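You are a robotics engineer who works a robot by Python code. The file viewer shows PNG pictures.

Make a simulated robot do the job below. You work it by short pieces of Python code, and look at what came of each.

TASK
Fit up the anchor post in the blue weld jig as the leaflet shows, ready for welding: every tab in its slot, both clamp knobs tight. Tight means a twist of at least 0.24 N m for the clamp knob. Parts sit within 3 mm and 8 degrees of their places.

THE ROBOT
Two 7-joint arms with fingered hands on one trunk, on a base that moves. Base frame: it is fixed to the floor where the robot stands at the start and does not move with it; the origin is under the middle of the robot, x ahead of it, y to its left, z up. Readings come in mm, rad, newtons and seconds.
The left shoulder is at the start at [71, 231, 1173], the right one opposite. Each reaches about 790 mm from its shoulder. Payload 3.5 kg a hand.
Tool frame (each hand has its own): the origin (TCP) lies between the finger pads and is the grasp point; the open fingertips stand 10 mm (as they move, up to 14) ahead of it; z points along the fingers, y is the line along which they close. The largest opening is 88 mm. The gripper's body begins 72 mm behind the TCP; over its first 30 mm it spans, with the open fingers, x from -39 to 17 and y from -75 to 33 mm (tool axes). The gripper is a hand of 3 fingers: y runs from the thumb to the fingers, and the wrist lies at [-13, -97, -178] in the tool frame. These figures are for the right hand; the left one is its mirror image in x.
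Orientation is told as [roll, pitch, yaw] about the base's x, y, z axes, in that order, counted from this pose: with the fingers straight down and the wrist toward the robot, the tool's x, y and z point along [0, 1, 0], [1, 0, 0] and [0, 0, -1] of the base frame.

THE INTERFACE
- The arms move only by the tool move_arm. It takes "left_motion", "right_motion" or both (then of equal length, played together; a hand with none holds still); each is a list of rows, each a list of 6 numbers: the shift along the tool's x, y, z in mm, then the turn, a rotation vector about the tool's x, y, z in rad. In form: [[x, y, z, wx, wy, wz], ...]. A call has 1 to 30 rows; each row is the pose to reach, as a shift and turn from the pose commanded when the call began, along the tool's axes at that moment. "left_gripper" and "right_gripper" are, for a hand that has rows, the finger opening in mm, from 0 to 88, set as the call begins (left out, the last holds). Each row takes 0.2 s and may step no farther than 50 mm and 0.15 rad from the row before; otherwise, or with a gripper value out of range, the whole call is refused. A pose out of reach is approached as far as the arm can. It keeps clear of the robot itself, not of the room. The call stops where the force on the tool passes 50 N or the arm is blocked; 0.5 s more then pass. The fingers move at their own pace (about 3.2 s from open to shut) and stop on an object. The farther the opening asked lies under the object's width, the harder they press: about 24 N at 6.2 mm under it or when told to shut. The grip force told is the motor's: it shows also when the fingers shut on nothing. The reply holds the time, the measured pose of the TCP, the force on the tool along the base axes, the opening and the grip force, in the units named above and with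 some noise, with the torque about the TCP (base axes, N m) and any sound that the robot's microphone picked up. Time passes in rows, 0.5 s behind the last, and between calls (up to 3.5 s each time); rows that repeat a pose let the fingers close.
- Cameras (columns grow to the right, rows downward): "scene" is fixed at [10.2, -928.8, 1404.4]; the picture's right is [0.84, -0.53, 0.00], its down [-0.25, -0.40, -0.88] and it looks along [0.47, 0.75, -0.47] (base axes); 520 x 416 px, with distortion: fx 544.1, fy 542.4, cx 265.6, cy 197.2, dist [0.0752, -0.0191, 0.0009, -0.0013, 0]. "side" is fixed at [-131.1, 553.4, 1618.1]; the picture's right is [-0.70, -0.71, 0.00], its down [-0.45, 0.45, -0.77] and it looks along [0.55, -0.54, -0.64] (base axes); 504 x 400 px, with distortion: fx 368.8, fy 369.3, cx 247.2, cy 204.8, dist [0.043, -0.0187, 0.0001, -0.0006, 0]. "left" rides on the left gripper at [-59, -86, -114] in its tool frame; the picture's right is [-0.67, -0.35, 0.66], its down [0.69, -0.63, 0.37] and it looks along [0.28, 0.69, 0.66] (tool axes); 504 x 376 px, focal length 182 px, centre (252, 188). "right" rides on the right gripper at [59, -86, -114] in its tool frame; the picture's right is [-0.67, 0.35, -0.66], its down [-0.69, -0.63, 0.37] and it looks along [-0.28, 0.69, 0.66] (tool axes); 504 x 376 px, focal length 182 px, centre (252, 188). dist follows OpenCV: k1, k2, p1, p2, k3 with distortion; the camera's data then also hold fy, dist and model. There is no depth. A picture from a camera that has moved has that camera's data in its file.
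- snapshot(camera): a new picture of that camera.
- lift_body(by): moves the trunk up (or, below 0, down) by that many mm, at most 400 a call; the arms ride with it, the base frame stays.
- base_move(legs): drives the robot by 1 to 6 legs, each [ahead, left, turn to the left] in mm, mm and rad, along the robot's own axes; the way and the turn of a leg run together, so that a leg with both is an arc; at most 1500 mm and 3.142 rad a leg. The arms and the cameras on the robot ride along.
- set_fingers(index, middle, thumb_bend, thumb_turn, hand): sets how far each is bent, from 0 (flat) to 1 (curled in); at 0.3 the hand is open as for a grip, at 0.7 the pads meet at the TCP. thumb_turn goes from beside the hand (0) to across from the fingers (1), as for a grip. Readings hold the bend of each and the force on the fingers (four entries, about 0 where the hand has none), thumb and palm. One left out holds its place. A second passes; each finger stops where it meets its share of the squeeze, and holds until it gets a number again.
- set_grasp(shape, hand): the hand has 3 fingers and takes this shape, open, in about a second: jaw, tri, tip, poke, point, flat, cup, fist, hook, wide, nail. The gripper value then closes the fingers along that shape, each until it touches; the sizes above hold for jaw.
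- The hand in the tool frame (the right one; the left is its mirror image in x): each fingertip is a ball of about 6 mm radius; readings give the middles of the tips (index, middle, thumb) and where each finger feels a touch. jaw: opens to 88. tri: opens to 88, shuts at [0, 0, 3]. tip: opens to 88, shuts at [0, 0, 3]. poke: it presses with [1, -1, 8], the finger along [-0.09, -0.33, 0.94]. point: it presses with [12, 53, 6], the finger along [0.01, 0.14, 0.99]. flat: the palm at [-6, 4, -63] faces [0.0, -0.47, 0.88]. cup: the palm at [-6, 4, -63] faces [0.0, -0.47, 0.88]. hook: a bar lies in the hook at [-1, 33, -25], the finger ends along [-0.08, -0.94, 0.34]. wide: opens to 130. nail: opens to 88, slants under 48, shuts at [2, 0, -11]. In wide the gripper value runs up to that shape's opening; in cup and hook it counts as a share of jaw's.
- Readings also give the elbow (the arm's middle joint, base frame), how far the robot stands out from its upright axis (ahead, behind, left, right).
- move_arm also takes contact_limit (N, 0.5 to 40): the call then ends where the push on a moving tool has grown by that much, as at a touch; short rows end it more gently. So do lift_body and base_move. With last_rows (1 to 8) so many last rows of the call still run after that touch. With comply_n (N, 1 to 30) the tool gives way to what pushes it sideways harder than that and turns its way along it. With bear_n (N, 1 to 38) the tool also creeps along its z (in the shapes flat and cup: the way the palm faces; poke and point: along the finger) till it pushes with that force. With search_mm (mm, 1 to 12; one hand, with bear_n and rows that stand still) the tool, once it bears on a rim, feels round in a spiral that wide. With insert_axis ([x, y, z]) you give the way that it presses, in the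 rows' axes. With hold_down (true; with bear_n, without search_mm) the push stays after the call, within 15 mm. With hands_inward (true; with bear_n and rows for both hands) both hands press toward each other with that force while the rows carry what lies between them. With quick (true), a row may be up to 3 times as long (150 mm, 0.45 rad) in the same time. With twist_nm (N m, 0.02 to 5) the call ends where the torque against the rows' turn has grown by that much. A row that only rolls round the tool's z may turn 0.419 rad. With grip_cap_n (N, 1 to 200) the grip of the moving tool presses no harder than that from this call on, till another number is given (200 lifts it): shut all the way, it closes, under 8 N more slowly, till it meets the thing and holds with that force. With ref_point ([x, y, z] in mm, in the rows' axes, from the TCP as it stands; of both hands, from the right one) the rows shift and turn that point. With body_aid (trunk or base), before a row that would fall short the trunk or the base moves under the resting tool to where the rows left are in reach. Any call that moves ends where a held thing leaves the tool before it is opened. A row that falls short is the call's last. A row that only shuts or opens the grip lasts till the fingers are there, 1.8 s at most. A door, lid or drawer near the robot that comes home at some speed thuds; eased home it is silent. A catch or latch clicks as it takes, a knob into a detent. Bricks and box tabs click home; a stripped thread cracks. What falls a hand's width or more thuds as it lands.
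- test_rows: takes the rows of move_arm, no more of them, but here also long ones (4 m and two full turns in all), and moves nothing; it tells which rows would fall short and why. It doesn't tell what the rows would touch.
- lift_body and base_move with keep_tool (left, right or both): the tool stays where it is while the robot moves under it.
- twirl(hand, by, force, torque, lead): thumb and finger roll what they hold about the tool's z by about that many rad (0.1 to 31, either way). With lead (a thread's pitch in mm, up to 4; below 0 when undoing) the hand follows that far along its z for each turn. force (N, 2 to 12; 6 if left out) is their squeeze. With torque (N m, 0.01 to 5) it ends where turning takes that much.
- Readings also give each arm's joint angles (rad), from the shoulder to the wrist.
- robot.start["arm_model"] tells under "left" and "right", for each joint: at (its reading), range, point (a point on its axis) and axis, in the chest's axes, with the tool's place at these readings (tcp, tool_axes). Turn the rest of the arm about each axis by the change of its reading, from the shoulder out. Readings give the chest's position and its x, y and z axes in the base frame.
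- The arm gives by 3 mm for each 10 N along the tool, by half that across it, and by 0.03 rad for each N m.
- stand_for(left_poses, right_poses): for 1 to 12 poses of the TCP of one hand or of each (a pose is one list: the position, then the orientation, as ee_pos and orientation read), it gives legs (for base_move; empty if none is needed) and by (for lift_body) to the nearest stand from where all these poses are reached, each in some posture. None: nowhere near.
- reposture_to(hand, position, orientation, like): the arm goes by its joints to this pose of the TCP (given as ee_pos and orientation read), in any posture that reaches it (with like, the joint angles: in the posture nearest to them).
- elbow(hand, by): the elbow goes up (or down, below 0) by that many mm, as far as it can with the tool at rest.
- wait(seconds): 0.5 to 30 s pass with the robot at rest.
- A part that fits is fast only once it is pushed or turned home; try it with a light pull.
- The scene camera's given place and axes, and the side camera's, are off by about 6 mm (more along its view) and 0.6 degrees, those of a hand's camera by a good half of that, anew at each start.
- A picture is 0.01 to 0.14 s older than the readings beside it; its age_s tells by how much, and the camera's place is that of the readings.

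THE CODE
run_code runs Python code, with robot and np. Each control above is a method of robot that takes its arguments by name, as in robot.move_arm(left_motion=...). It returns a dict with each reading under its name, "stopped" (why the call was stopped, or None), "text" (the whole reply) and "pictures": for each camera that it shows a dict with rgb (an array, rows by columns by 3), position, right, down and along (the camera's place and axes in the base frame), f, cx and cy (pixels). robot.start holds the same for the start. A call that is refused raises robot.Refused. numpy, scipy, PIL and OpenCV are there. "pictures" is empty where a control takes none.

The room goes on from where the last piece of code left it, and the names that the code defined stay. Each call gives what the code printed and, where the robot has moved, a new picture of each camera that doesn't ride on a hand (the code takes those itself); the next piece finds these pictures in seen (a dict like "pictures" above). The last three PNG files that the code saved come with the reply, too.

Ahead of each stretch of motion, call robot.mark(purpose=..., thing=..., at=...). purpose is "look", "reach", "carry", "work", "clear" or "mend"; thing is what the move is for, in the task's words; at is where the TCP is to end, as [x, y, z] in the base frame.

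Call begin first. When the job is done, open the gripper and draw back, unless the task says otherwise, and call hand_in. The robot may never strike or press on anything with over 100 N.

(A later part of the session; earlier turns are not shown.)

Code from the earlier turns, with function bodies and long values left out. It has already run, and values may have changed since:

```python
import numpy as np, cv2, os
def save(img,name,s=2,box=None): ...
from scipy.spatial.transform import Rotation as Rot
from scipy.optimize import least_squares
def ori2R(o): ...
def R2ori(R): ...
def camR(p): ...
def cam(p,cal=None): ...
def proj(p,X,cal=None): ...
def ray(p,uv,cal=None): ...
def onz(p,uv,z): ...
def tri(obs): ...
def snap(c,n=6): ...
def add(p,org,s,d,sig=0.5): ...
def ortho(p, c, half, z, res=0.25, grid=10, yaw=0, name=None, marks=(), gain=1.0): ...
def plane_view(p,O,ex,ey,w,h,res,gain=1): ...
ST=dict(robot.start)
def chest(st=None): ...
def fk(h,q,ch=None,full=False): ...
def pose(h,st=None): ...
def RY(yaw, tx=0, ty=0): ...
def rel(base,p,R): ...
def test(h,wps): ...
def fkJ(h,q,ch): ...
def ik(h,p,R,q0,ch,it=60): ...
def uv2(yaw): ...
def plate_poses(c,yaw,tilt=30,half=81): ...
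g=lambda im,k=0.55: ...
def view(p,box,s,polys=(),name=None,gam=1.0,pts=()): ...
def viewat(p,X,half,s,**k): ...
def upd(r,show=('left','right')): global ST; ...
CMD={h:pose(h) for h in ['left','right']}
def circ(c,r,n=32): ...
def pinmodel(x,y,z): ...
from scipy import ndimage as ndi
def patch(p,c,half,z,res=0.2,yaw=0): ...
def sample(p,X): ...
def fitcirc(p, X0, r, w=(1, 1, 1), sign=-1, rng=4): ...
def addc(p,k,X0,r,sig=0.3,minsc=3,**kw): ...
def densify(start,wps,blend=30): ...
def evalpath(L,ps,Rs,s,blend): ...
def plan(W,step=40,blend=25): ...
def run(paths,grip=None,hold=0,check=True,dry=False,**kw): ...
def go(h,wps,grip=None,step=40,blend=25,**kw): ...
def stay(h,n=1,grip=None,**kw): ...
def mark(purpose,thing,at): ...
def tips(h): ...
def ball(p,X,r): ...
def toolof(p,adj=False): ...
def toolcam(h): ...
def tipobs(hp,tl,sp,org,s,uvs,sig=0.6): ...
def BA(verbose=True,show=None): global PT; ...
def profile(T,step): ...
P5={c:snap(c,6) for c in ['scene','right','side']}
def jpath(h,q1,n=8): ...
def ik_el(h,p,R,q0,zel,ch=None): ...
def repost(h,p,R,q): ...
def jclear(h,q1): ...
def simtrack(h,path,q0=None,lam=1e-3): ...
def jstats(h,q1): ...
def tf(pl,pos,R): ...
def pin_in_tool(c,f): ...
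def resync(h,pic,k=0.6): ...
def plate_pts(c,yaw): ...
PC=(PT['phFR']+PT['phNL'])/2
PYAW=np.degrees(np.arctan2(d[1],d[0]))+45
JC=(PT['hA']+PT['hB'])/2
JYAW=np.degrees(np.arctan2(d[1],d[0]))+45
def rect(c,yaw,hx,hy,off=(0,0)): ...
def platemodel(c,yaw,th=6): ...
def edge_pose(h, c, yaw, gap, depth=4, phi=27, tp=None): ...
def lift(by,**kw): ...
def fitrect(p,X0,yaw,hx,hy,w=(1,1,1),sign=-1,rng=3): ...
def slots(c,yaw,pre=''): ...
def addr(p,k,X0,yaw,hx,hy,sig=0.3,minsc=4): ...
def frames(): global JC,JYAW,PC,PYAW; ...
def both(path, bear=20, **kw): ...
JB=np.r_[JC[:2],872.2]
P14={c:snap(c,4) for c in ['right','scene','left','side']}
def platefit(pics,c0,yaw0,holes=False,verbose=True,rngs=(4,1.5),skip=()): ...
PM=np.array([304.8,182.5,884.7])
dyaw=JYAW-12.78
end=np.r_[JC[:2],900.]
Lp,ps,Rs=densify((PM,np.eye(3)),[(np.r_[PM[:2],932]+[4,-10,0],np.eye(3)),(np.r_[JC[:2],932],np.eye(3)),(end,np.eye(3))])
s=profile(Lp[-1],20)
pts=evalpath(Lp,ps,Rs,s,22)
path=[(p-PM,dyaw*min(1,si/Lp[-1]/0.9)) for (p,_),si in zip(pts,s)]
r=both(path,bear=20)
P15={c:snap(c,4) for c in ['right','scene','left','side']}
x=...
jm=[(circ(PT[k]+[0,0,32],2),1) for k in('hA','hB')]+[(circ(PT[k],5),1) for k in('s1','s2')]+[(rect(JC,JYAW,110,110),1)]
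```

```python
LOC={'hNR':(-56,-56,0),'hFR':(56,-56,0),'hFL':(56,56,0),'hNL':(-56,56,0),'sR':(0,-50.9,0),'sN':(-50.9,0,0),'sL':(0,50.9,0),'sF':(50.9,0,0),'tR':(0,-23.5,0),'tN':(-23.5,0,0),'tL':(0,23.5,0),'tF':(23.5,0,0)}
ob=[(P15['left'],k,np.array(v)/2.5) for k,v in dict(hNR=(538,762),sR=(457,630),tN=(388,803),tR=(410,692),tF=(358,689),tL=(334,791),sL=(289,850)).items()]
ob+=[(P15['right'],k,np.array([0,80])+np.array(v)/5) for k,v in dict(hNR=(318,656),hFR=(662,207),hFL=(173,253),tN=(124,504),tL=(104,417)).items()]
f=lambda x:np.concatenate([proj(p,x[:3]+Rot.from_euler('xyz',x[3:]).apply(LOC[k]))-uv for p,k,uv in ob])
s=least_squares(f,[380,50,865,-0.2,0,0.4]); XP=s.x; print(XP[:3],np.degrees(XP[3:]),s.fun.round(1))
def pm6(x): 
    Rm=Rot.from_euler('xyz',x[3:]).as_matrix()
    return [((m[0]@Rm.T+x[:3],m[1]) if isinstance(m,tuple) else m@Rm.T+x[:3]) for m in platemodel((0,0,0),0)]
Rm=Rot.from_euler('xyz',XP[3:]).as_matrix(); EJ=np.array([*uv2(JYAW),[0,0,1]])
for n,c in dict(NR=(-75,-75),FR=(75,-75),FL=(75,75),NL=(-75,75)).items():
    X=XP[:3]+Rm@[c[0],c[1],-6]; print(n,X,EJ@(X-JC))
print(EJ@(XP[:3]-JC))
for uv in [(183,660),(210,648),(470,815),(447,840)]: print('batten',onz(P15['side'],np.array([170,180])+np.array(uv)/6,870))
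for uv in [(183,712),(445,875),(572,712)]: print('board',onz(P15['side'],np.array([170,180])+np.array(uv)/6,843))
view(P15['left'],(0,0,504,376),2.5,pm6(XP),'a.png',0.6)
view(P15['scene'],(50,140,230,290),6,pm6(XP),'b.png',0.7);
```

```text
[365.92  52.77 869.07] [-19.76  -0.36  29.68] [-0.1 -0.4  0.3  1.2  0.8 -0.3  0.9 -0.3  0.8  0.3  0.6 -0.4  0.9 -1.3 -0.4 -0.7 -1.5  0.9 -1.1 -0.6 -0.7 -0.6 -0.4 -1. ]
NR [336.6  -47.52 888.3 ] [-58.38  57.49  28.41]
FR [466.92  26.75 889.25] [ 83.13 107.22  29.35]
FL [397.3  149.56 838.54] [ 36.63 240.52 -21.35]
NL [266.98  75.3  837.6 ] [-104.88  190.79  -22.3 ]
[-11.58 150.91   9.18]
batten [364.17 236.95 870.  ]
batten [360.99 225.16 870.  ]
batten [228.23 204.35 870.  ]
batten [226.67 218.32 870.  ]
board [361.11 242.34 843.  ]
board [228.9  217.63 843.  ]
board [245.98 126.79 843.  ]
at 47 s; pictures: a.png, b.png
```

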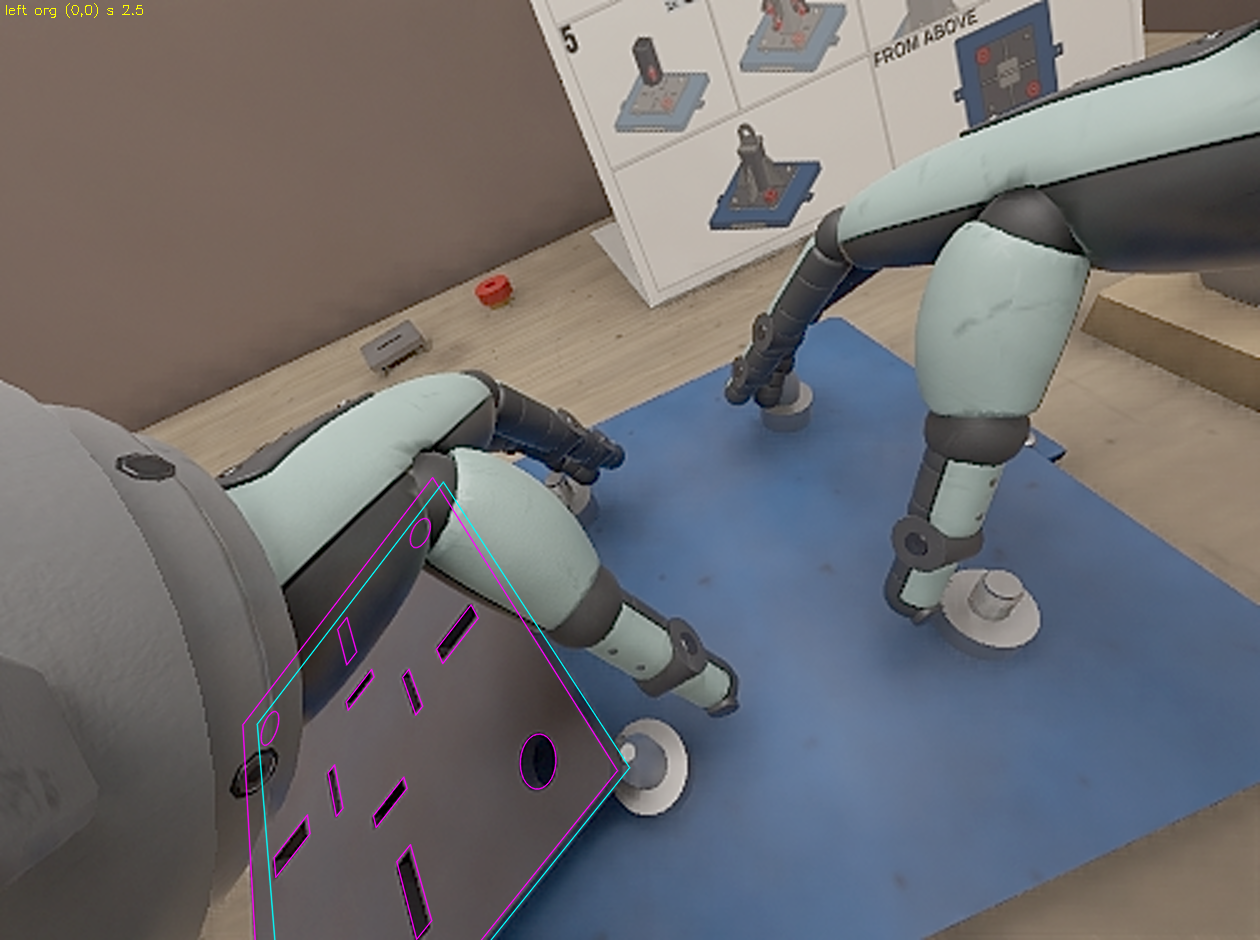

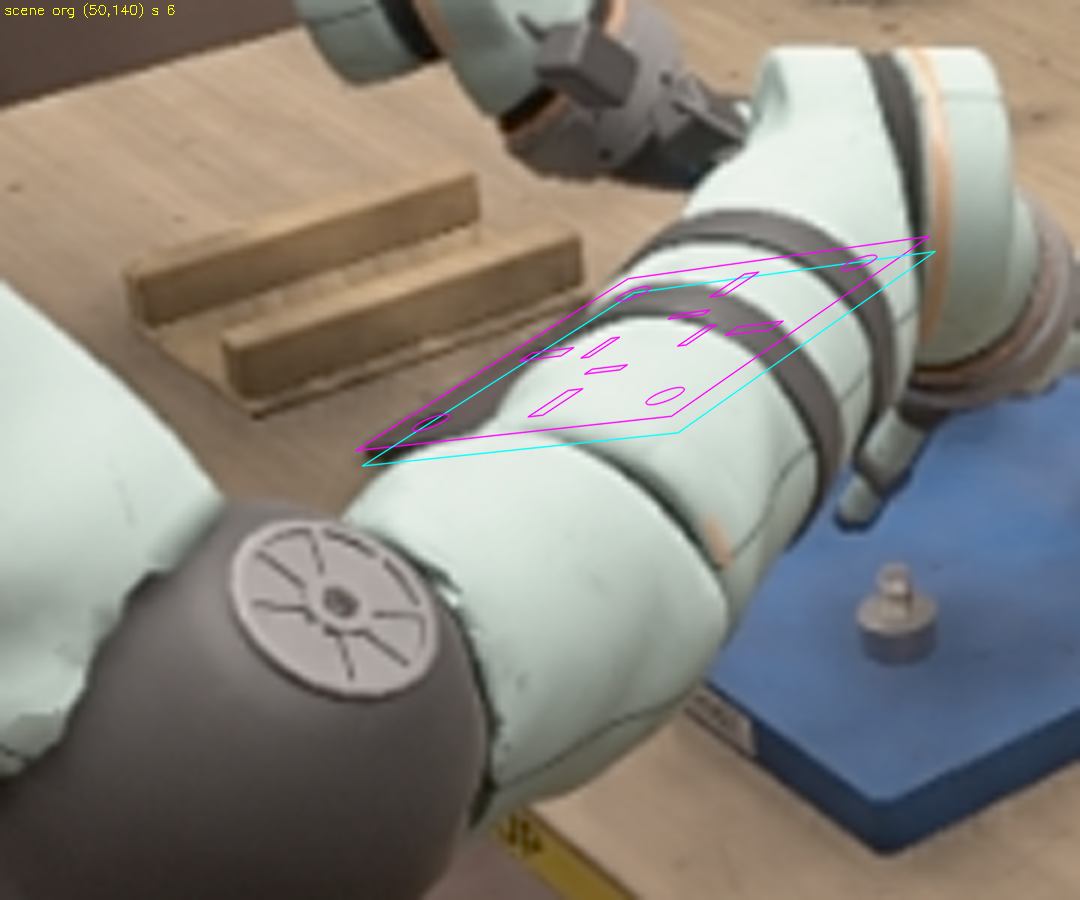

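```python
ch=chest()
def iks(h,p,R,n=14,ch=None,show=True):
    ch=ch or chest(); rs=np.random.RandomState(0); out=[]
    for ze in (980,1040,1100,1160,1220):
        for q0 in ([0.6,0.7,-0.8,1.7,1.0,-1.1,2.2],[0.6,0.7,-0.8,1.7,-2.0,1.1,-0.5]):
            q=ik_el(h,p,R,q0,ze,ch); pos,Rt,J,pts=fkJ(h,q,ch); out.append(q)
            if show: print('  ',q,pts[3].round(),'err %.1f'%np.linalg.norm(pos-p))
    return out
Rm=Rot.from_euler('xyz',XP[3:]).as_matrix()
gp=XP[:3]+Rm@[-5,-60,-3]; print('pinch',gp)
iks('right',gp,RY(29.7-90,62,0))
print('right final'); iks('right',JC+EJ.T@[0,-60,18],RY(JYAW-90,68,0))
print('left final'); iks('left',JC+EJ.T@[0,60,18],RY(JYAW+90,68,0))
print('left pick'); iks('left',JC+EJ.T@[0,145,35],RY(JYAW+90,68,0));
```

```text
pinch [389.94   0.3  886.49]
   [ 0.8  -0.09  0.01  0.99  1.24 -2.25  2.2 ] [ 157. -179. 1048.] err 0.2
   [ 0.8  -0.09  0.01  0.99 -3.52  2.25 -2.55] [ 157. -179. 1048.] err 0.2
   [ 0.8  -0.09  0.01  0.99  1.24 -2.25  2.2 ] [ 157. -179. 1048.] err 0.0
   [ 0.8  -0.09  0.01  0.99 -3.52  2.25 -2.55] [ 157. -179. 1048.] err 0.0
   [ 0.98  0.33 -0.89  1.    1.87 -1.69  2.21] [ 204. -269. 1100.] err 0.0
   [ 0.98  0.33 -0.89  1.   -2.29  1.68 -1.95] [ 204. -269. 1100.] err 0.0
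   [ 1.22  0.44 -1.42  1.01  2.23 -1.32  2.06] [ 232. -279. 1160.] err 0.0
   [ 1.22  0.44 -1.42  1.01 -1.65  1.32 -1.82] [ 232. -279. 1160.] err 0.0
   [ 1.48  0.41 -1.97  1.01  2.74 -1.03  1.77] [ 251. -251. 1220.] err 0.0
   [ 1.48  0.41 -1.97  1.01 -0.95  1.03 -1.92] [ 251. -251. 1220.] err 0.0
right final
   [ 0.66  0.11  0.26  1.1   1.38 -2.3   2.25] [ 139. -255. 1025.] err 0.1
   [ 0.66  0.11  0.26  1.1  -3.45  2.3  -2.58] [ 139. -255. 1025.] err 0.1
   [ 0.65  0.37 -0.18  1.09  1.67 -2.    2.26] [ 141. -318. 1040.] err 0.0
   [ 0.65  0.37 -0.18  1.09 -2.8   2.   -2.21] [ 141. -318. 1040.] err 0.0
   [ 0.81  0.68 -0.82  1.11  2.02 -1.53  2.15] [ 163. -378. 1100.] err 0.0
   [ 0.81  0.68 -0.82  1.1  -2.01  1.53 -1.89] [ 163. -378. 1100.] err 0.0
   [ 1.05  0.8  -1.36  1.11  2.36 -1.19  1.96] [ 190. -389. 1160.] err 0.0
   [ 1.05  0.8  -1.36  1.11 -1.44  1.19 -1.84] [ 190. -389. 1160.] err 0.0
   [ 1.35  0.77 -1.97  1.11  2.89 -0.93  1.61] [ 222. -363. 1220.] err 0.0
   [ 1.35  0.77 -1.97  1.11 -0.74  0.93 -2.02] [ 222. -363. 1220.] err 0.0
left final
   [ 0.52 -0.11 -0.17  1.35  1.04 -1.83  2.72] [ 91. 188. 996.] err 0.0
   [ 0.52 -0.11 -0.17  1.35 -3.26  1.83 -1.57] [ 91. 188. 996.] err 0.0
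   [ 0.72  0.32 -0.77  1.36  1.39 -1.39  2.92] [ 151.  289. 1040.] err 0.0
   [ 0.72  0.32 -0.77  1.36 -2.54  1.39 -1.  ] [ 151.  289. 1040.] err 0.0
   [ 0.96  0.48 -1.18  1.37  1.55 -1.04  2.96] [ 194.  316. 1100.] err 0.0
   [ 0.96  0.48 -1.18  1.37 -2.15  1.04 -0.74] [ 194.  316. 1100.] err 0.0
   [ 1.2   0.54 -1.55  1.38  1.72 -0.73  2.94] [ 226.  312. 1160.] err 0.0
   [ 1.2   0.54 -1.55  1.38 -1.8   0.73 -0.58] [ 226.  312. 1160.] err 0.0
   [ 1.45  0.49 -1.95  1.37  2.04 -0.4   2.75] [ 248.  280. 1220.] err 0.0
   [ 1.45  0.49 -1.95  1.37 -1.31  0.4  -0.59] [ 248.  280. 1220.] err 0.0
left pick
   [ 0.41 -0.04 -0.04  1.57  1.23 -2.1   2.76] [ 68. 220. 980.] err 0.0
   [ 0.41 -0.03 -0.04  1.57 -3.35  2.1  -1.81] [ 68. 221. 980.] err 0.0
   [ 0.61  0.52 -0.68  1.58  1.51 -1.48  2.91] [ 122.  357. 1040.] err 0.0
   [ 0.61  0.52 -0.68  1.59 -2.49  1.48 -1.09] [ 122.  357. 1040.] err 0.0
   [ 0.82  0.71 -1.04  1.59  1.61 -1.14  2.91] [ 159.  388. 1100.] err 0.0
   [ 0.82  0.71 -1.04  1.6  -2.16  1.14 -0.85] [ 159.  389. 1100.] err 0.0
   [ 1.06  0.8  -1.4   1.6   1.7  -0.83  2.88] [ 191.  392. 1160.] err 0.0
   [ 1.06  0.8  -1.4   1.6  -1.88  0.83 -0.69] [ 191.  392. 1160.] err 0.0
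   [ 1.33  0.79 -1.8   1.6   1.86 -0.52  2.78] [ 220.  371. 1220.] err 0.0
   [ 1.33  0.79 -1.8   1.6  -1.54  0.51 -0.62] [ 220.  371. 1220.] err 0.0
at 47 s; pictures: none, as the robot has not moved
```

```python
a,R=toolof(P5['right'])
sc_=lambda uv:(P5['scene'],np.array([224,212])+np.array(uv)/12); sd_=lambda uv:(P5['side'],np.array([312,142])+np.array(uv)/16); rt_=lambda uv:(P5['right'],np.array([190,160])+np.array(uv)/7)
for n,o in dict(iDIP=[sc_((520,268)),sd_((265,350)),rt_((488,240))],iPIP=[sc_((503,85)),sd_((232,270)),rt_((610,130))],mPIP=[sc_((690,140)),sd_((218,218)),rt_((690,235))],mDIP=[sc_((622,312)),rt_((580,320))],tIP=[sc_((325,410)),sd_((500,378)),rt_((378,575))],tMCP=[sc_((275,245)),sd_((570,275)),rt_((600,610))]).items():
    X,res=tri(o); print(n,R.T@(X-a),res.round(1))
a,R=toolof(P15['right'])
lf_=lambda uv:(P15['left'],np.array(uv)/2.5); r2_=lambda uv:(P15['right'],np.array(uv)/2.5)
for n,o in dict(tIPdisc=[lf_((917,543)),r2_((564,680))],tMCP=[lf_((977,435)),r2_((672,628))],tbase=[lf_((1030,225)),r2_((828,505))],iPIPdisc=[lf_((762,328)),r2_((697,418))],iMCP=[lf_((833,235)),r2_((783,405))]).items():
    X,res=tri(o); print('open',n,R.T@(X-a),res.round(1))
viewat(P5['side'],toolof(P5['right'])[0]+[-30,0,60],45,10,name='a.png',gam=0.7)
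viewat(P5['scene'],toolof(P5['right'])[0]+[-30,0,60],70,7,name='b.png',gam=0.7);
```

```text
iDIP [ 4.54 25.43 -8.23] [ 0.7 -0.7  0.4 -0.6 -0.7  0.2]
iPIP [  8.95  28.6  -31.46] [ 1.2 -0.   2.1 -1.3 -0.8 -0.4]
mPIP [-12.86  37.41 -24.49] [ 0.3  1.4  1.9 -0.2  0.2 -1.1]
mDIP [-12.01  25.68  -9.15] [ 0.8 -1.5 -0.8  0.6]
tIP [ -0.08 -21.37 -10.56] [ 0.2  0.1  0.8 -0.2 -0.1 -0.2]
tMCP [ -1.77 -29.98 -41.58] [ 1.3 -1.2  0.9 -1.8 -0.9  0.2]
open tIPdisc [  3.13 -43.95 -10.78] [ 1.2  1.9  0.6 -2. ]
open tMCP [  0.87 -34.71 -40.96] [-0.6 -1.  -0.3  1. ]
open tbase [  8.91 -21.86 -80.53] [-0.2 -0.4 -0.1  0.3]
open iPIPdisc [  8.11  48.84 -26.36] [-0.2 -0.4 -0.2  0.4]
open iMCP [  4.71  33.92 -61.92] [ 0.7  1.5  0.6 -1.4]
at 47 s; pictures: a.png, b.png
```

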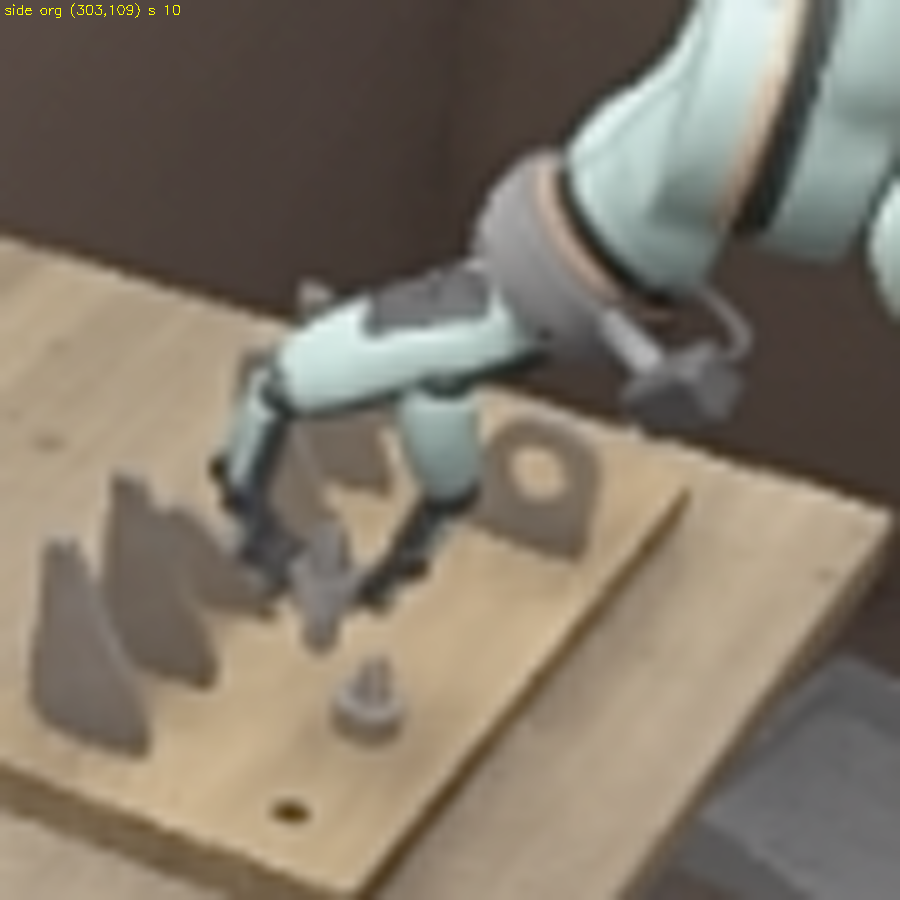

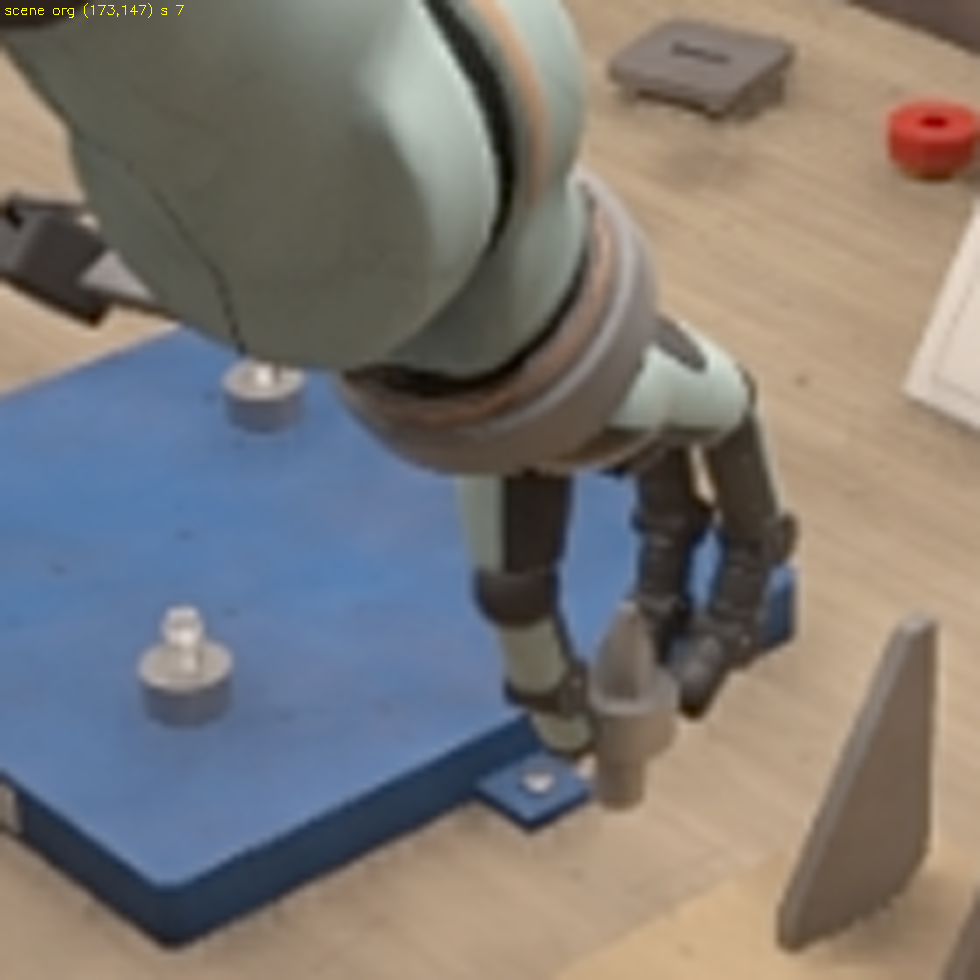

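```python
def J(u,v,z): return np.r_[(JC+EJ.T@[u,v,0])[:2],z]
def inJ(X): 
    d=EJ@(np.array(X)-JC); d[2]=X[2]; return d
for h in CMD:
    a,R=toolof(P15[h]); p,R2=pose(h); CMD[h]=((a+p)/2,R2)
yp=np.degrees(XP[5]); Rm=Rot.from_euler('xyz',XP[3:]).as_matrix()
Rr=RY(yp-90,55,0); pre=XP[:3]+Rm@[-5,-95,0]
Rl=RY(JYAW+65,60,0); lw=J(-15,235,950)
W={'right':[(CMD['right'][0]+[3,-3,40],CMD['right'][1]),(pre+[10,-25,25],Rr),(pre,Rr)],
   'left':[(CMD['left'][0]+[0,3,60],CMD['left'][1]),(lw+[0,0,10],Rl),(lw,Rl)]}
print(pre,inJ(pre))
PP=plan(W,step=36); run(PP,dry=True)
for i in range(0,len(PP['left']),2): print(PP['left'][i][0].round(),PP['right'][i][0].round())
more={'right':[(gp,Rr),(J(-5,30,915),RY(JYAW-90,55)),(J(-5,22,902),RY(JYAW-90,70)),(J(-5,22,902),RY(JYAW-90,70)),(J(-5,-60,910),RY(JYAW-90,55)),(J(-5,-60,877),RY(JYAW-90,48))],
 'left':[(lw,Rl),(lw,Rl),(J(-15,180,880),Rl),(J(-15,141,880),Rl),(J(0,60,910),RY(JYAW+65,55)),(J(0,60,877),RY(JYAW+65,48))]}
for h in PP:
    o=simtrack(h,PP[h]+more[h])
    for q,e in o[-7:]: print(h,q,e.round())
run({h:PP[h]+more[h] for h in PP},dry=True)
```

```text
[405.67 -27.49 901.15] [ 13.15  64.83 901.15]
17 rows every row is in reach
left fingertips at the last pose, as now bent (base frame): [[356.0, 155.0, 907.0], [343.0, 160.0, 904.0], [341.0, 111.0, 991.0]]
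right fingertips at the last pose, as now bent (base frame): [[423.0, -46.0, 859.0], [409.0, -52.0, 859.0], [391.0, 1.0, 941.0]]
[398. -62. 908.] [ 410. -129.  906.]
[396. -54. 954.] [ 413. -125.  934.]
[388. -23. 958.] [ 413. -112.  933.]
[380.   9. 958.] [414. -99. 931.]
[372.  41. 959.] [414. -86. 930.]
[363.  74. 959.] [415. -72. 928.]
[355. 106. 960.] [415. -59. 927.]
[348. 132. 958.] [410. -37. 911.]
[347. 135. 950.] [406. -27. 901.]
right [ 1.03  0.4  -0.92  1.06  1.85 -1.74  2.29] [ 211. -283. 1116.]
right [ 1.01  0.35 -0.95  1.08  1.79 -1.69  2.33] [ 207. -270. 1106.]
right [ 0.92  0.6  -0.91  1.41  1.79 -1.65  2.69] [ 186. -350. 1112.]
right [ 0.79  0.59 -0.77  1.29  1.91 -1.54  2.39] [ 163. -356. 1084.]
right [ 0.79  0.59 -0.77  1.29  1.91 -1.54  2.39] [ 163. -356. 1084.]
right [ 0.86  0.74 -0.83  1.35  1.87 -1.67  2.49] [ 167. -390. 1118.]
right [ 0.86  0.69 -0.9   1.32  1.73 -1.66  2.53] [ 171. -377. 1111.]
left [ 0.96  0.96 -1.08  1.68  2.03 -1.44  2.51] [ 159.  438. 1170.]
left [ 0.96  0.96 -1.08  1.68  2.03 -1.44  2.51] [ 159.  438. 1170.]
left [ 0.96  0.96 -1.08  1.68  2.03 -1.44  2.51] [ 159.  438. 1170.]
left [ 0.92  0.73 -1.13  1.47  1.86 -1.35  2.47] [ 177.  385. 1123.]
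left [ 0.97  0.63 -1.15  1.4   1.84 -1.35  2.52] [ 191.  355. 1120.]
left [ 1.16  0.4  -1.2   1.19  1.86 -1.44  2.65] [ 227.  276. 1144.]
left [ 1.17  0.33 -1.27  1.11  1.78 -1.45  2.69] [ 227.  253. 1140.]
23 rows every row is in reach
left fingertips at the last pose, as now bent (base frame): [[405.0, -7.0, 840.0], [392.0, -1.0, 837.0], [385.0, -66.0, 913.0]]
right fingertips at the last pose, as now bent (base frame): [[420.0, -181.0, 839.0], [405.0, -182.0, 839.0], [403.0, -117.0, 913.0]]
at 47 s; pictures: scene, side
```

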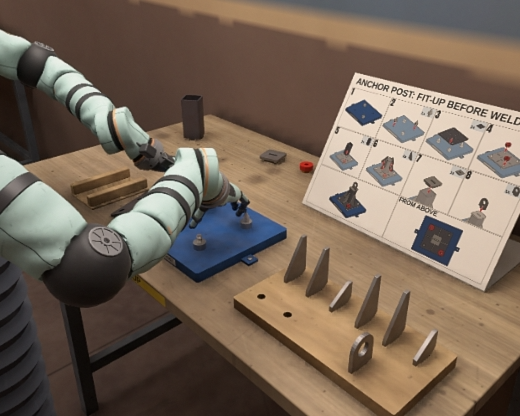

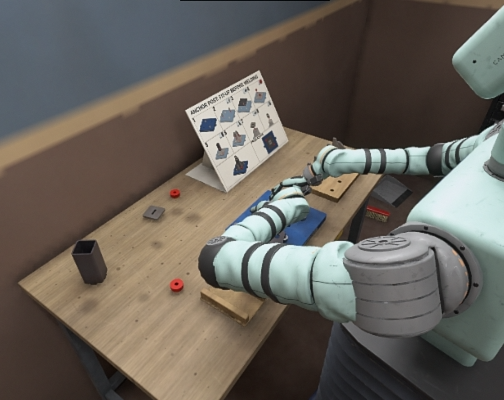

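```python
def handspheres(h,op):
    t=(op-21.5)/66.5; L_=lambda a,b:np.array(a,float)+(np.array(b,float)-a)*t
    ch_=[[(L_((5,15,2.7),(4.6,49.3,2)),6),(L_((5,25,-8),(6,52,-11)),7),(L_((9,31,-31),(8,48,-35)),8),(np.array([9,24,-72.]),10)],
         [(L_((-9.5,15,2.7),(-9.3,50,2.8)),6),(L_((-11,26,-9),(-11,55,-11)),7),(L_((-13,37,-27),(-13,54,-35)),8.5),(np.array([-15,22,-75.]),10)],
         [(L_((0,-14.2,1.8),(0,-50,0.8)),7),(L_((0,-21.4,-10.6),(-2,-44,-11)),9),(L_((-2,-30,-42),(-1,-36,-41)),11),(np.array([0,-30,-75.]),18)],
         [(np.array([-2,18,-80.]),16),(np.array([-2,-50,-120.]),22)],[(np.array([-24,15,-85.]),15),(np.array([-22,-50,-120.]),22)],
         [(np.array([-12,-65,-135.]),44),(np.array([-12,-97,-178.]),50)],[(np.array([62,-92,-120.]),20),(np.array([30,-85,-135.]),10)]]
    out=[]
    for c in ch_:
        for (a,ra),(b,rb) in zip(c[:-1],c[1:]):
            for s in np.linspace(0,1,5): out.append(np.r_[a+(b-a)*s,ra+(rb-ra)*s])
    out=np.array(out)
    if h=='left': out[:,0]*=-1
    return out
def boxd(X,c,R,hs):
    q=np.abs((X-c)@R)-hs; return np.linalg.norm(np.maximum(q,0),axis=-1)+np.minimum(q.max(-1),0)
def cyld(X,c,r,z0,z1):
    q=np.stack([np.linalg.norm(X[...,:2]-np.array(c)[:2],axis=-1)-r,np.abs(X[...,2]-(z0+z1)/2)-(z1-z0)/2],-1)
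    return np.linalg.norm(np.maximum(q,0),axis=-1)+np.minimum(q.max(-1),0)
Rz=lambda y:Rot.from_euler('z',y,degrees=True).as_matrix()
OB={'table':lambda X:X[...,2]-839.7,'jig':lambda X:boxd(X,J(0,0,850),Rz(JYAW),[110,110,10]),
    'pinA':lambda X:np.minimum(cyld(X,PT['hA'],12,860,872.3),cyld(X,PT['hA'],6,860,892)),'pinB':lambda X:np.minimum(cyld(X,PT['hB'],12,860,872.3),cyld(X,PT['hB'],6,860,892)),
    'st1':lambda X:np.minimum(cyld(X,PT['c1'],12.3,860,872.3),cyld(X,PT['c1'],5,860,886.6)),'st2':lambda X:np.minimum(cyld(X,PT['c2'],12.3,860,872.3),cyld(X,PT['c2'],5,860,886.6)),
    'pallet':lambda X:boxd(X,np.array([303.4,182.5,855]),Rz(10.5),[68,47,15]),
    'plate':lambda X:boxd(X,XP[:3]+Rot.from_euler('xyz',XP[3:]).apply([0,0,-3]),Rot.from_euler('xyz',XP[3:]).as_matrix(),[75,75,3])}
def clear(h,path,op0=None,op1=None,only=None,lim=25):
    op0=ST[h+'_opening'] if op0 is None else op0; op1=op0 if op1 is None else op1; res={}
    for i,(p,R) in enumerate(path):
        op=op0+np.clip(op1-op0,-5.2*(i+1),5.2*(i+1)); S_=handspheres(h,op); X=S_[:,:3]@R.T+p
        for k,f in OB.items():
            d=(f(X)-S_[:,3]); j=d.argmin()
            if k not in res or d[j]<res[k][0]: res[k]=(round(float(d[j]),1),i,S_[j,:3].round().tolist())
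    print(h,{k:v for k,v in res.items() if v[0]<lim}); return min(v[0] for v in res.values())
m=min(clear('right',PP['right'],88,22),clear('left',PP['left'],88,28))
clear('right',[(gp+[0,0,1.5],Rr)],22,22)
if m>4:
    mark('mend','base plate',gp)
    run(PP,{'right':22,'left':28},hold=1)
    P16={c:snap(c,4) for c in ['right','scene','left','side']}
    view(P16['left'],(0,0,504,376),2.5,pm6(XP),'a.png',0.6)
    view(P16['right'],(0,0,504,376),2.5,pm6(XP),'b.png',0.7)
    view(P16['scene'],(80,140,260,290),6,pm6(XP),'c.png',0.7);
```

```text
right {'jig': (17.8, 16, [-13.0, 37.0, -27.0]), 'pinB': (4.2, 0, [-9.0, 47.0, 3.0]), 'st1': (20.5, 0, [0.0, -47.0, 1.0]), 'st2': (16.9, 16, [5.0, 25.0, -8.0]), 'plate': (12.8, 16, [0.0, -14.0, 2.0])}
left {'pinA': (19.8, 0, [0.0, -46.0, -2.0]), 'st2': (12.6, 0, [9.0, 47.0, 3.0])}
right {'table': (24.9, 0, [-13.0, 37.0, -27.0]), 'jig': (4.6, 0, [-13.0, 37.0, -27.0]), 'st2': (11.9, 0, [9.0, 31.0, -31.0]), 'plate': (4.9, 0, [0.0, -14.0, 2.0])}
t 50.5 stopped: None {"left joints allow a turn about the tool's z of": [3.142, -0.873], "right joints allow a turn about the tool's z of": [0.524, -2.269]}
  right pos [405.3, -24.9, 902.2] ori [ -0.11  54.77 -60.68] F [0.5, 0.9, -0.8] T [-0.01, -0.01, 0.0] open 22.3 grip 0.2
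     q [1.025, 0.396, -0.92, 1.087, 1.84, -1.744, 2.318] elbow [211.1, -285.6, 1115.5] tips [[4.2, 17.0, 2.4], [-9.8, 17.1, 2.8], [-0.5, -17.2, 2.1]] ff [0.1, 0.0, 0.0, 0.0, 0.0, 0.0]
  left pos [346.6, 137.6, 948.9] ori [-0.29 60.16 74.94] F [1.0, 0.9, -0.3] T [0.04, 0.02, 0.02] open 29.2 grip 0.1
     q [0.946, 0.988, -1.079, 1.707, 2.021, -1.422, 2.512] elbow [156.9, 444.2, 1172.1] tips [[-5.4, 20.6, 2.9], [9.5, 19.8, 2.7], [0.4, -20.7, 2.1]] ff [0.0, 0.1, 0.0, 0.1, 0.0, 0.0]
   err right [-0.37  2.59  1.05] [-3.99 -0.93 -4.55]
   err left [-0.89  2.71 -1.1 ] [-3.35 -1.69 -2.19]
at 50 s; pictures: scene, side, a.png, b.png, c.png
```

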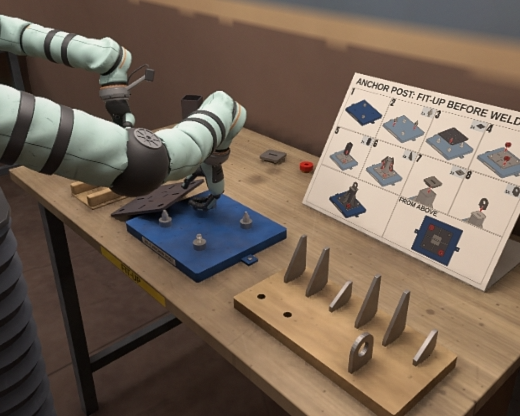

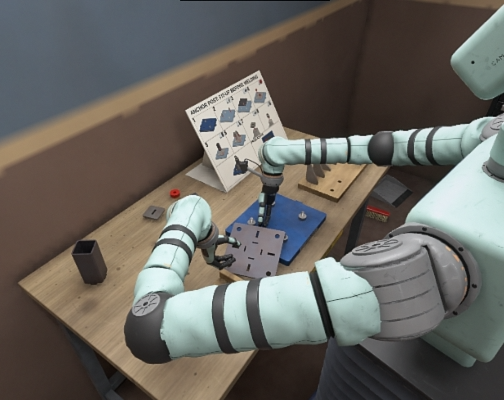

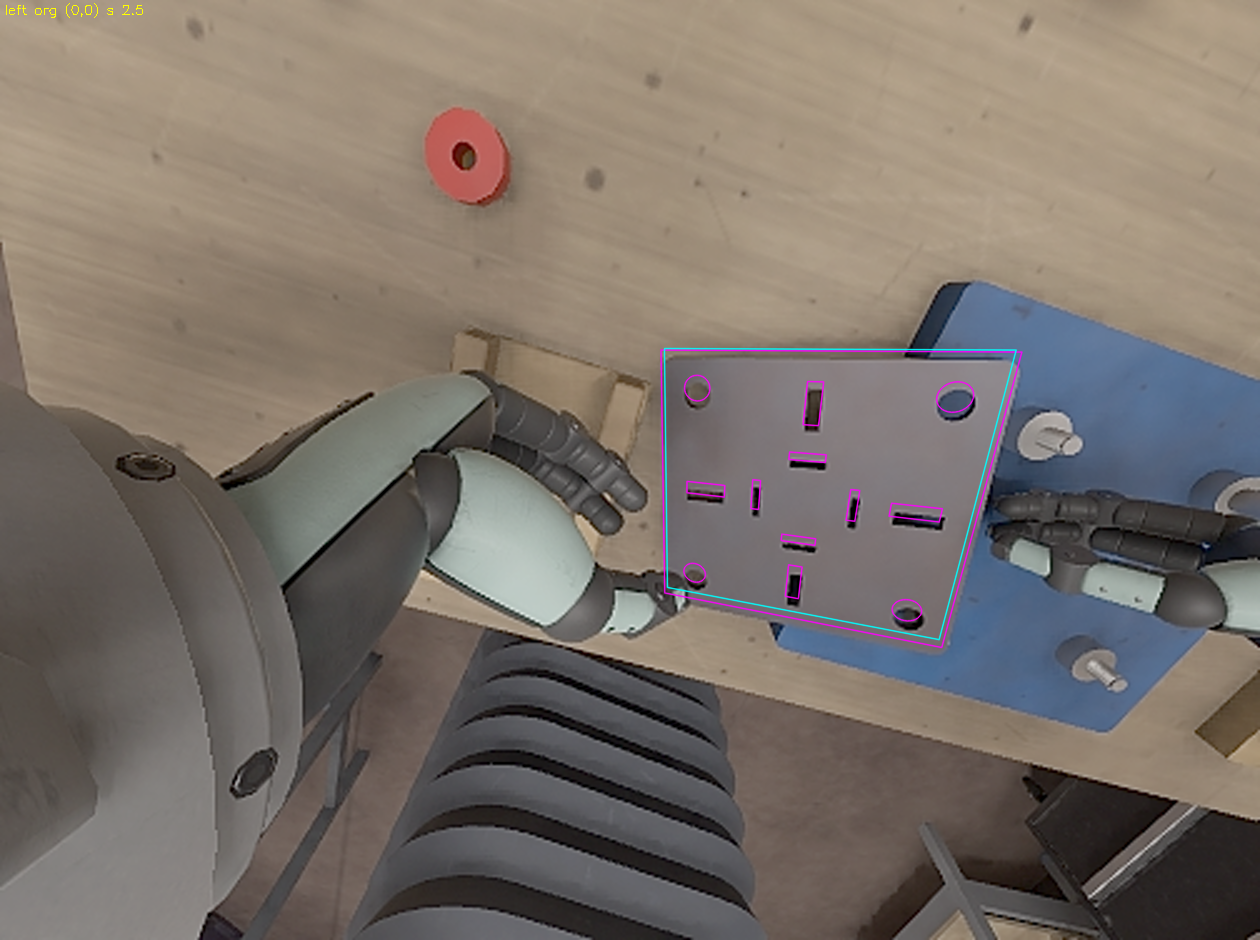

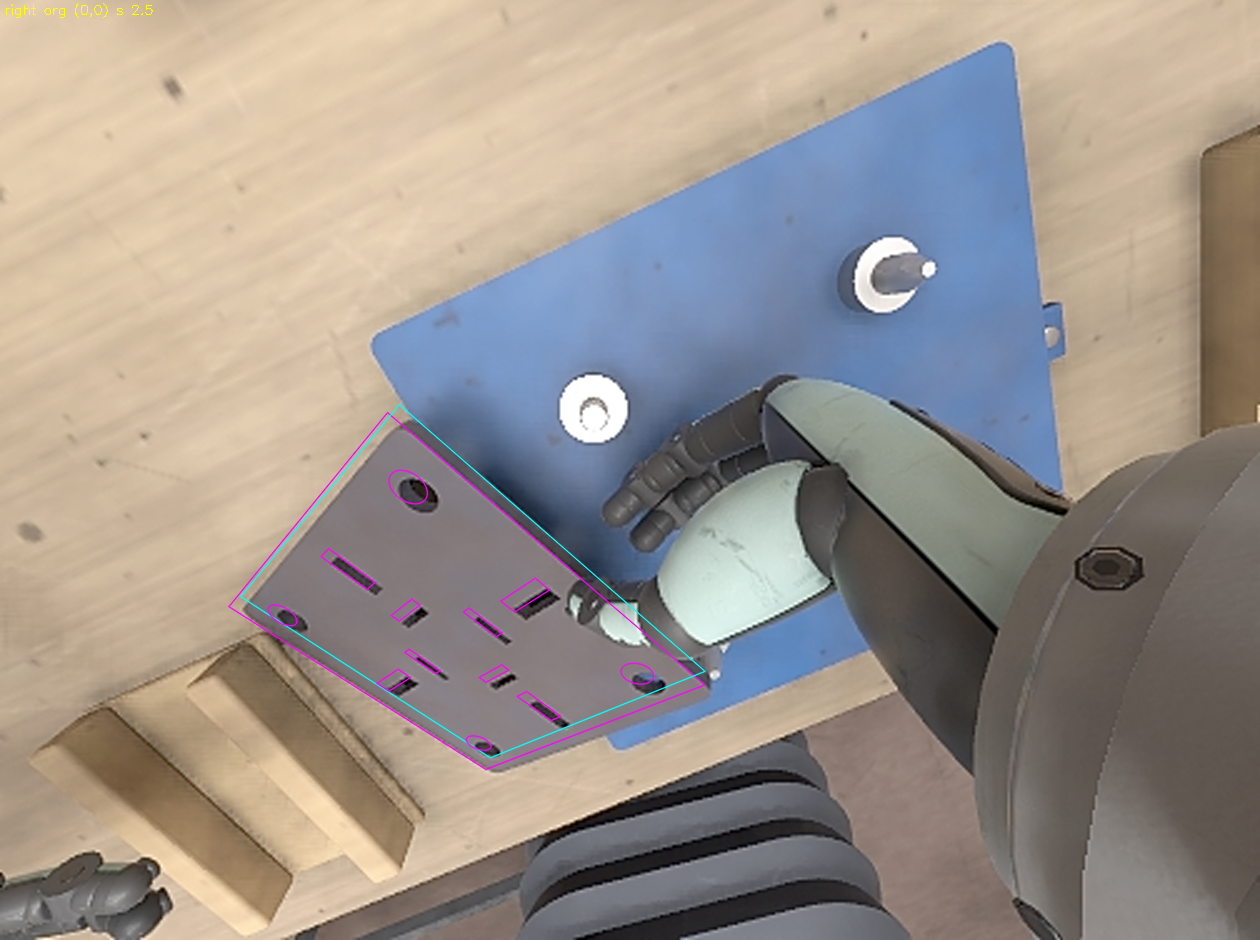

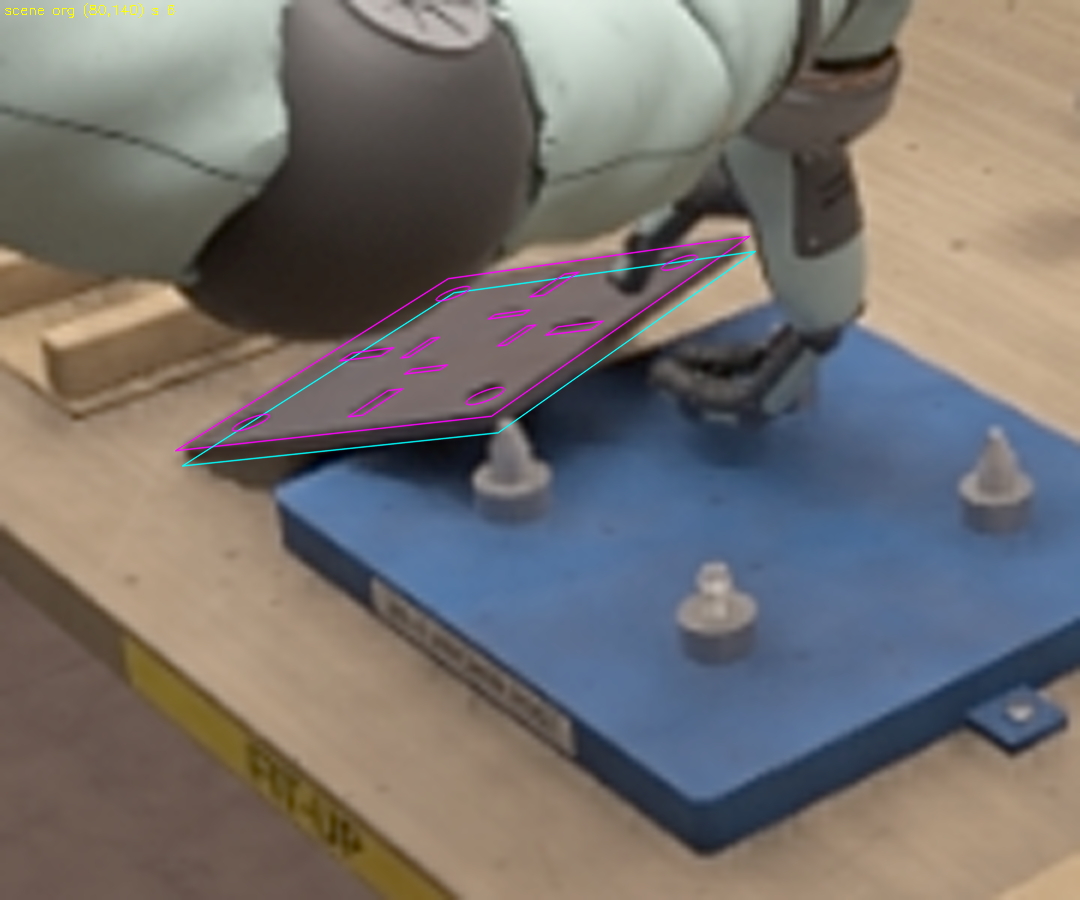

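```python
add(P16['left'],(0,0),2.5,dict(k1=(464,155),t2=(595,178),s2=(1074,443),s1=(1119,684),t3=(653,80)),0.4)
addc(P16['left'],'c2',PT['c2'],12.3,w=(1,0,0),sign=1)
add(P16['right'],(0,0),2.5,dict(s2=(594,417),earR=(1051,336),t1=(172,87),t2=(29,532)),0.4)
addc(P16['right'],'c2',PT['c2'],12.3,w=(1,0,0),sign=1)
BA(show=['hA','hB','c1','c2','s1','s2','t1','k1']); frames(); EJ=np.array([*uv2(JYAW),[0,0,1]])
def plate_edges():
    Q_=[];N=[]
    for k in range(4):
        ex,ey=uv2(90*k)
        for c,hx,hy in [(50.9*ex,10.4,3.4),(23.5*ex,1.9,8.4)]:
            for s in (1,-1):
                for t in np.linspace(-0.7,0.7,max(1,int(hx/2))): Q_.append(c+t*hx*ex*(hx>3)+s*hy*ey); N.append(s*ey)
                for t in np.linspace(-0.7,0.7,max(1,int(hy/2))): Q_.append(c+t*hy*ey*(hy>4)+s*hx*ex); N.append(s*ex)
        for a in np.linspace(0,2*np.pi,10,endpoint=False):
            n=np.array([np.cos(a),np.sin(a),0]); Q_.append(56*ex+56*ey+6.6*n); N.append(n)
    return np.array(Q_),np.array(N)
PE=plate_edges()
def edgefit(pics,x0,edges=None,rngs=(3,1.5,1,1),thr=12,sign=1,verbose=True,prior=None):
    x=np.array(x0,float)
    for rng in rngs:
        Rm=Rot.from_euler('xyz',x[3:]).as_matrix(); ob=[]
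        for p in pics:
            Q_,N=(edges(p,x) if callable(edges) else edges) if edges is not None else PE
            X=Q_@Rm.T+x[:3]; uv=proj(p,X); T_=np.cross(N,[0,0,1.])
            tv=proj(p,X+0.1*T_@Rm.T)-uv; nv=np.stack([tv[:,1],-tv[:,0]],1); nv/=np.linalg.norm(nv,axis=1)[:,None]
            nv*=np.sign(((proj(p,X+0.1*N@Rm.T)-uv)*nv).sum(1))[:,None]
            if 'gs' not in p: p['gs']=ndi.spline_filter(p['rgb'].astype(float).mean(2))
            ts=np.arange(-rng,rng+0.01,0.1); S_=uv[:,None]+ts[None,:,None]*nv[:,None]-0.5
            smp=lambda A:ndi.map_coordinates(p['gs'],[A[...,1],A[...,0]],order=3,prefilter=False,mode='nearest')
            G=sign*(smp(S_+0.6*nv[:,None])-smp(S_-0.6*nv[:,None])); j=G.argmax(1)
            H,Wd=p['rgb'].shape[:2]
            ok=(G.max(1)>thr)&(j>0)&(j<len(ts)-1)&(uv[:,0]>3)&(uv[:,0]<Wd-3)&(uv[:,1]>3)&(uv[:,1]<H-3)
            ob.append((p,Q_[ok],nv[ok],(uv+ts[j][:,None]*nv)[ok]))
        def f(x):
            Rm=Rot.from_euler('xyz',x[3:]).as_matrix()
            return np.concatenate([((proj(p,q@Rm.T+x[:3])-m)*n).sum(1) for p,q,n,m in ob]+([prior(x)] if prior else []))
        s=least_squares(f,x,loss='cauchy',f_scale=0.5,x_scale=[1,1,1,.01,.01,.01]); x=s.x
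    if verbose: print([(p['name'],len(q)) for p,q,_,_ in ob],'jig frame',inJ(x[:3]),'rpy',np.degrees(x[3:])-[0,0,JYAW],'med %.2f'%np.median(np.abs(s.fun)))
    return x
ob=[(P16['left'],k,np.array(v)/2.5) for k,v in dict(hFR=(956,403),hNR=(908,617),sR=(918,521),tF=(808,465),tL=(756,502),sL=(706,497)).items()]
ob+=[(P16['right'],k,np.array(v)/2.5) for k,v in dict(hFR=(419,495),sR=(537,603),tF=(414,616),tN=(503,680)).items()]
def pnp(ob,x0):
    f=lambda x:np.concatenate([proj(p,x[:3]+Rot.from_euler('xyz',x[3:]).apply(LOC[k]))-uv for p,k,uv in ob]); return least_squares(f,x0).x
x=pnp(ob,XP)
for ks in (['left'],['right'],['side','scene'],['left','right','side','scene']): XP=edgefit([P16[k] for k in ks],x,rngs=(1.5,1,1))
for h in CMD: print(toolof(P16[h],True)[0]-CMD[h][0]); CMD[h]=toolof(P16[h],True)
Rm=Rot.from_euler('xyz',XP[3:]).as_matrix()
for n,c in dict(NR=(-75,-75),FR=(75,-75),FL=(75,75),NL=(-75,75)).items(): print(n,inJ(XP[:3]+Rm@[c[0],c[1],-6]))
print('tips in plate',(CMD['right'][0]+np.array(ST['right_fingertips'])@CMD['right'][1].T-XP[:3])@Rm)
```

```text
left c2 [447.56 -27.34 872.28] d [-1.8  1.2] score 7.8
right c2 [447.76 -30.24 872.28] d [-1.6 -1.7] score 13.6
cost 72.95487952089138 337
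scene [ 2.57 -0.73 -9.22] [ 2.47  1.02 -1.58] sd [1.75 1.86 2.35] [1.76 1.62 1.56]
side [-1.77 -2.22  2.26] [-1.2  -6.79  1.33] sd [2.26 2.39 2.27] [2.13 2.07 1.86]
left [ 2.09  2.56 -3.2 ] [-3.15  2.22  3.24] sd [0.63 0.54 0.9 ] [1.53 1.87 1.62]
right [ 1.1  -0.21  3.33] [-2.11 -8.41  2.97] sd [0.41 0.42 0.72] [1.55 1.41 1.39]
adj [('r', [-0.1, -0.5, 0.2], [0.1, 0.7, -0.8]), ('r', [0.3, -0.7, -0.0], [-0.4, -0.2, -0.4]), ('l', [-0.2, -1.2, -0.1], [-0.6, 0.2, -0.7]), ('r', [-0.7, 0.3, -0.0], [0.0, 0.2, -0.6]), ('l', [0.2, -0.6, 0.1], [-0.9, -0.5, -0.0]), ('r', [0.4, 1.2, -1.2], [1.9, -0.8, -0.2])]
c1 [ 358.81 -158.79  872.68] [0.55 0.48 0.68] [0.3, 0.1, 0.3, 0.3, 0.1, 1.1, 0.1, 0.1]
c2 [448.75 -28.72 872.66] [0.55 0.49 0.68] [0.0, 0.1, 0.0, 0.2, 0.1, 0.1, 0.0, 0.6, 0.1]
hA [338.75 -48.8  860.3 ] [0.52 0.48 0.7 ] [0.1, 0.2, 0.0, 0.3, 0.0, 0.1]
hB [ 468.84 -138.75  860.3 ] [0.57 0.49 0.7 ] [0.1, 0.1, 0.2, 0.1, 0.1, 0.3, 0.0, 0.2, 0.0]
k1 [429.74 263.23 859.31] [0.71 0.86 0.85] [0.4, 0.1, 0.2, 0.3, 0.3, 0.3, 0.4, 0.1]
s1 [ 358.88 -158.86  887.05] [0.57 0.51 0.73] [0.3, 0.2, 0.3, 0.3, 0.3, 0.1]
s2 [448.88 -28.66 887.13] [0.56 0.51 0.73] [0.3, 0.2, 1.0, 0.9, 0.1]
t1 [580.42  80.05 839.76] [0.77 0.71 0.85] [0.1, 0.2, 0.0, 0.1]
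[302.94 182.27 876.1 ] 12.379711891988144 [403.79 -93.77 860.3 ] 10.339341308863474 111.8364274292382
[('left', 127)] jig frame [-13.87 148.76 871.79] rpy [-20.61   0.07  19.53] med 0.12
[('right', 127)] jig frame [-13.63 149.22 870.82] rpy [-20.35  -0.08  19.47] med 0.10
[('side', 120), ('scene', 99)] jig frame [-13.12 148.99 871.67] rpy [-20.29  -0.13  19.56] med 0.20
[('left', 126), ('right', 127), ('side', 120), ('scene', 100)] jig frame [-13.45 148.75 871.54] rpy [-20.46  -0.07  19.51] med 0.20
[-2.03  1.51 -1.38]
[ 0.02  3.2  -0.12]
NR [-60.01  55.49 892.05]
FR [ 81.38 105.58 892.23]
FL [ 34.52 238.07 839.79]
NL [-106.88  187.98  839.61]
tips in plate [[  3.38 -92.31 -19.29]
 [-10.62 -91.87 -19.42]
 [ -1.13 -83.91  13.89]]
at 50 s; pictures: none, as the robot has not moved
```

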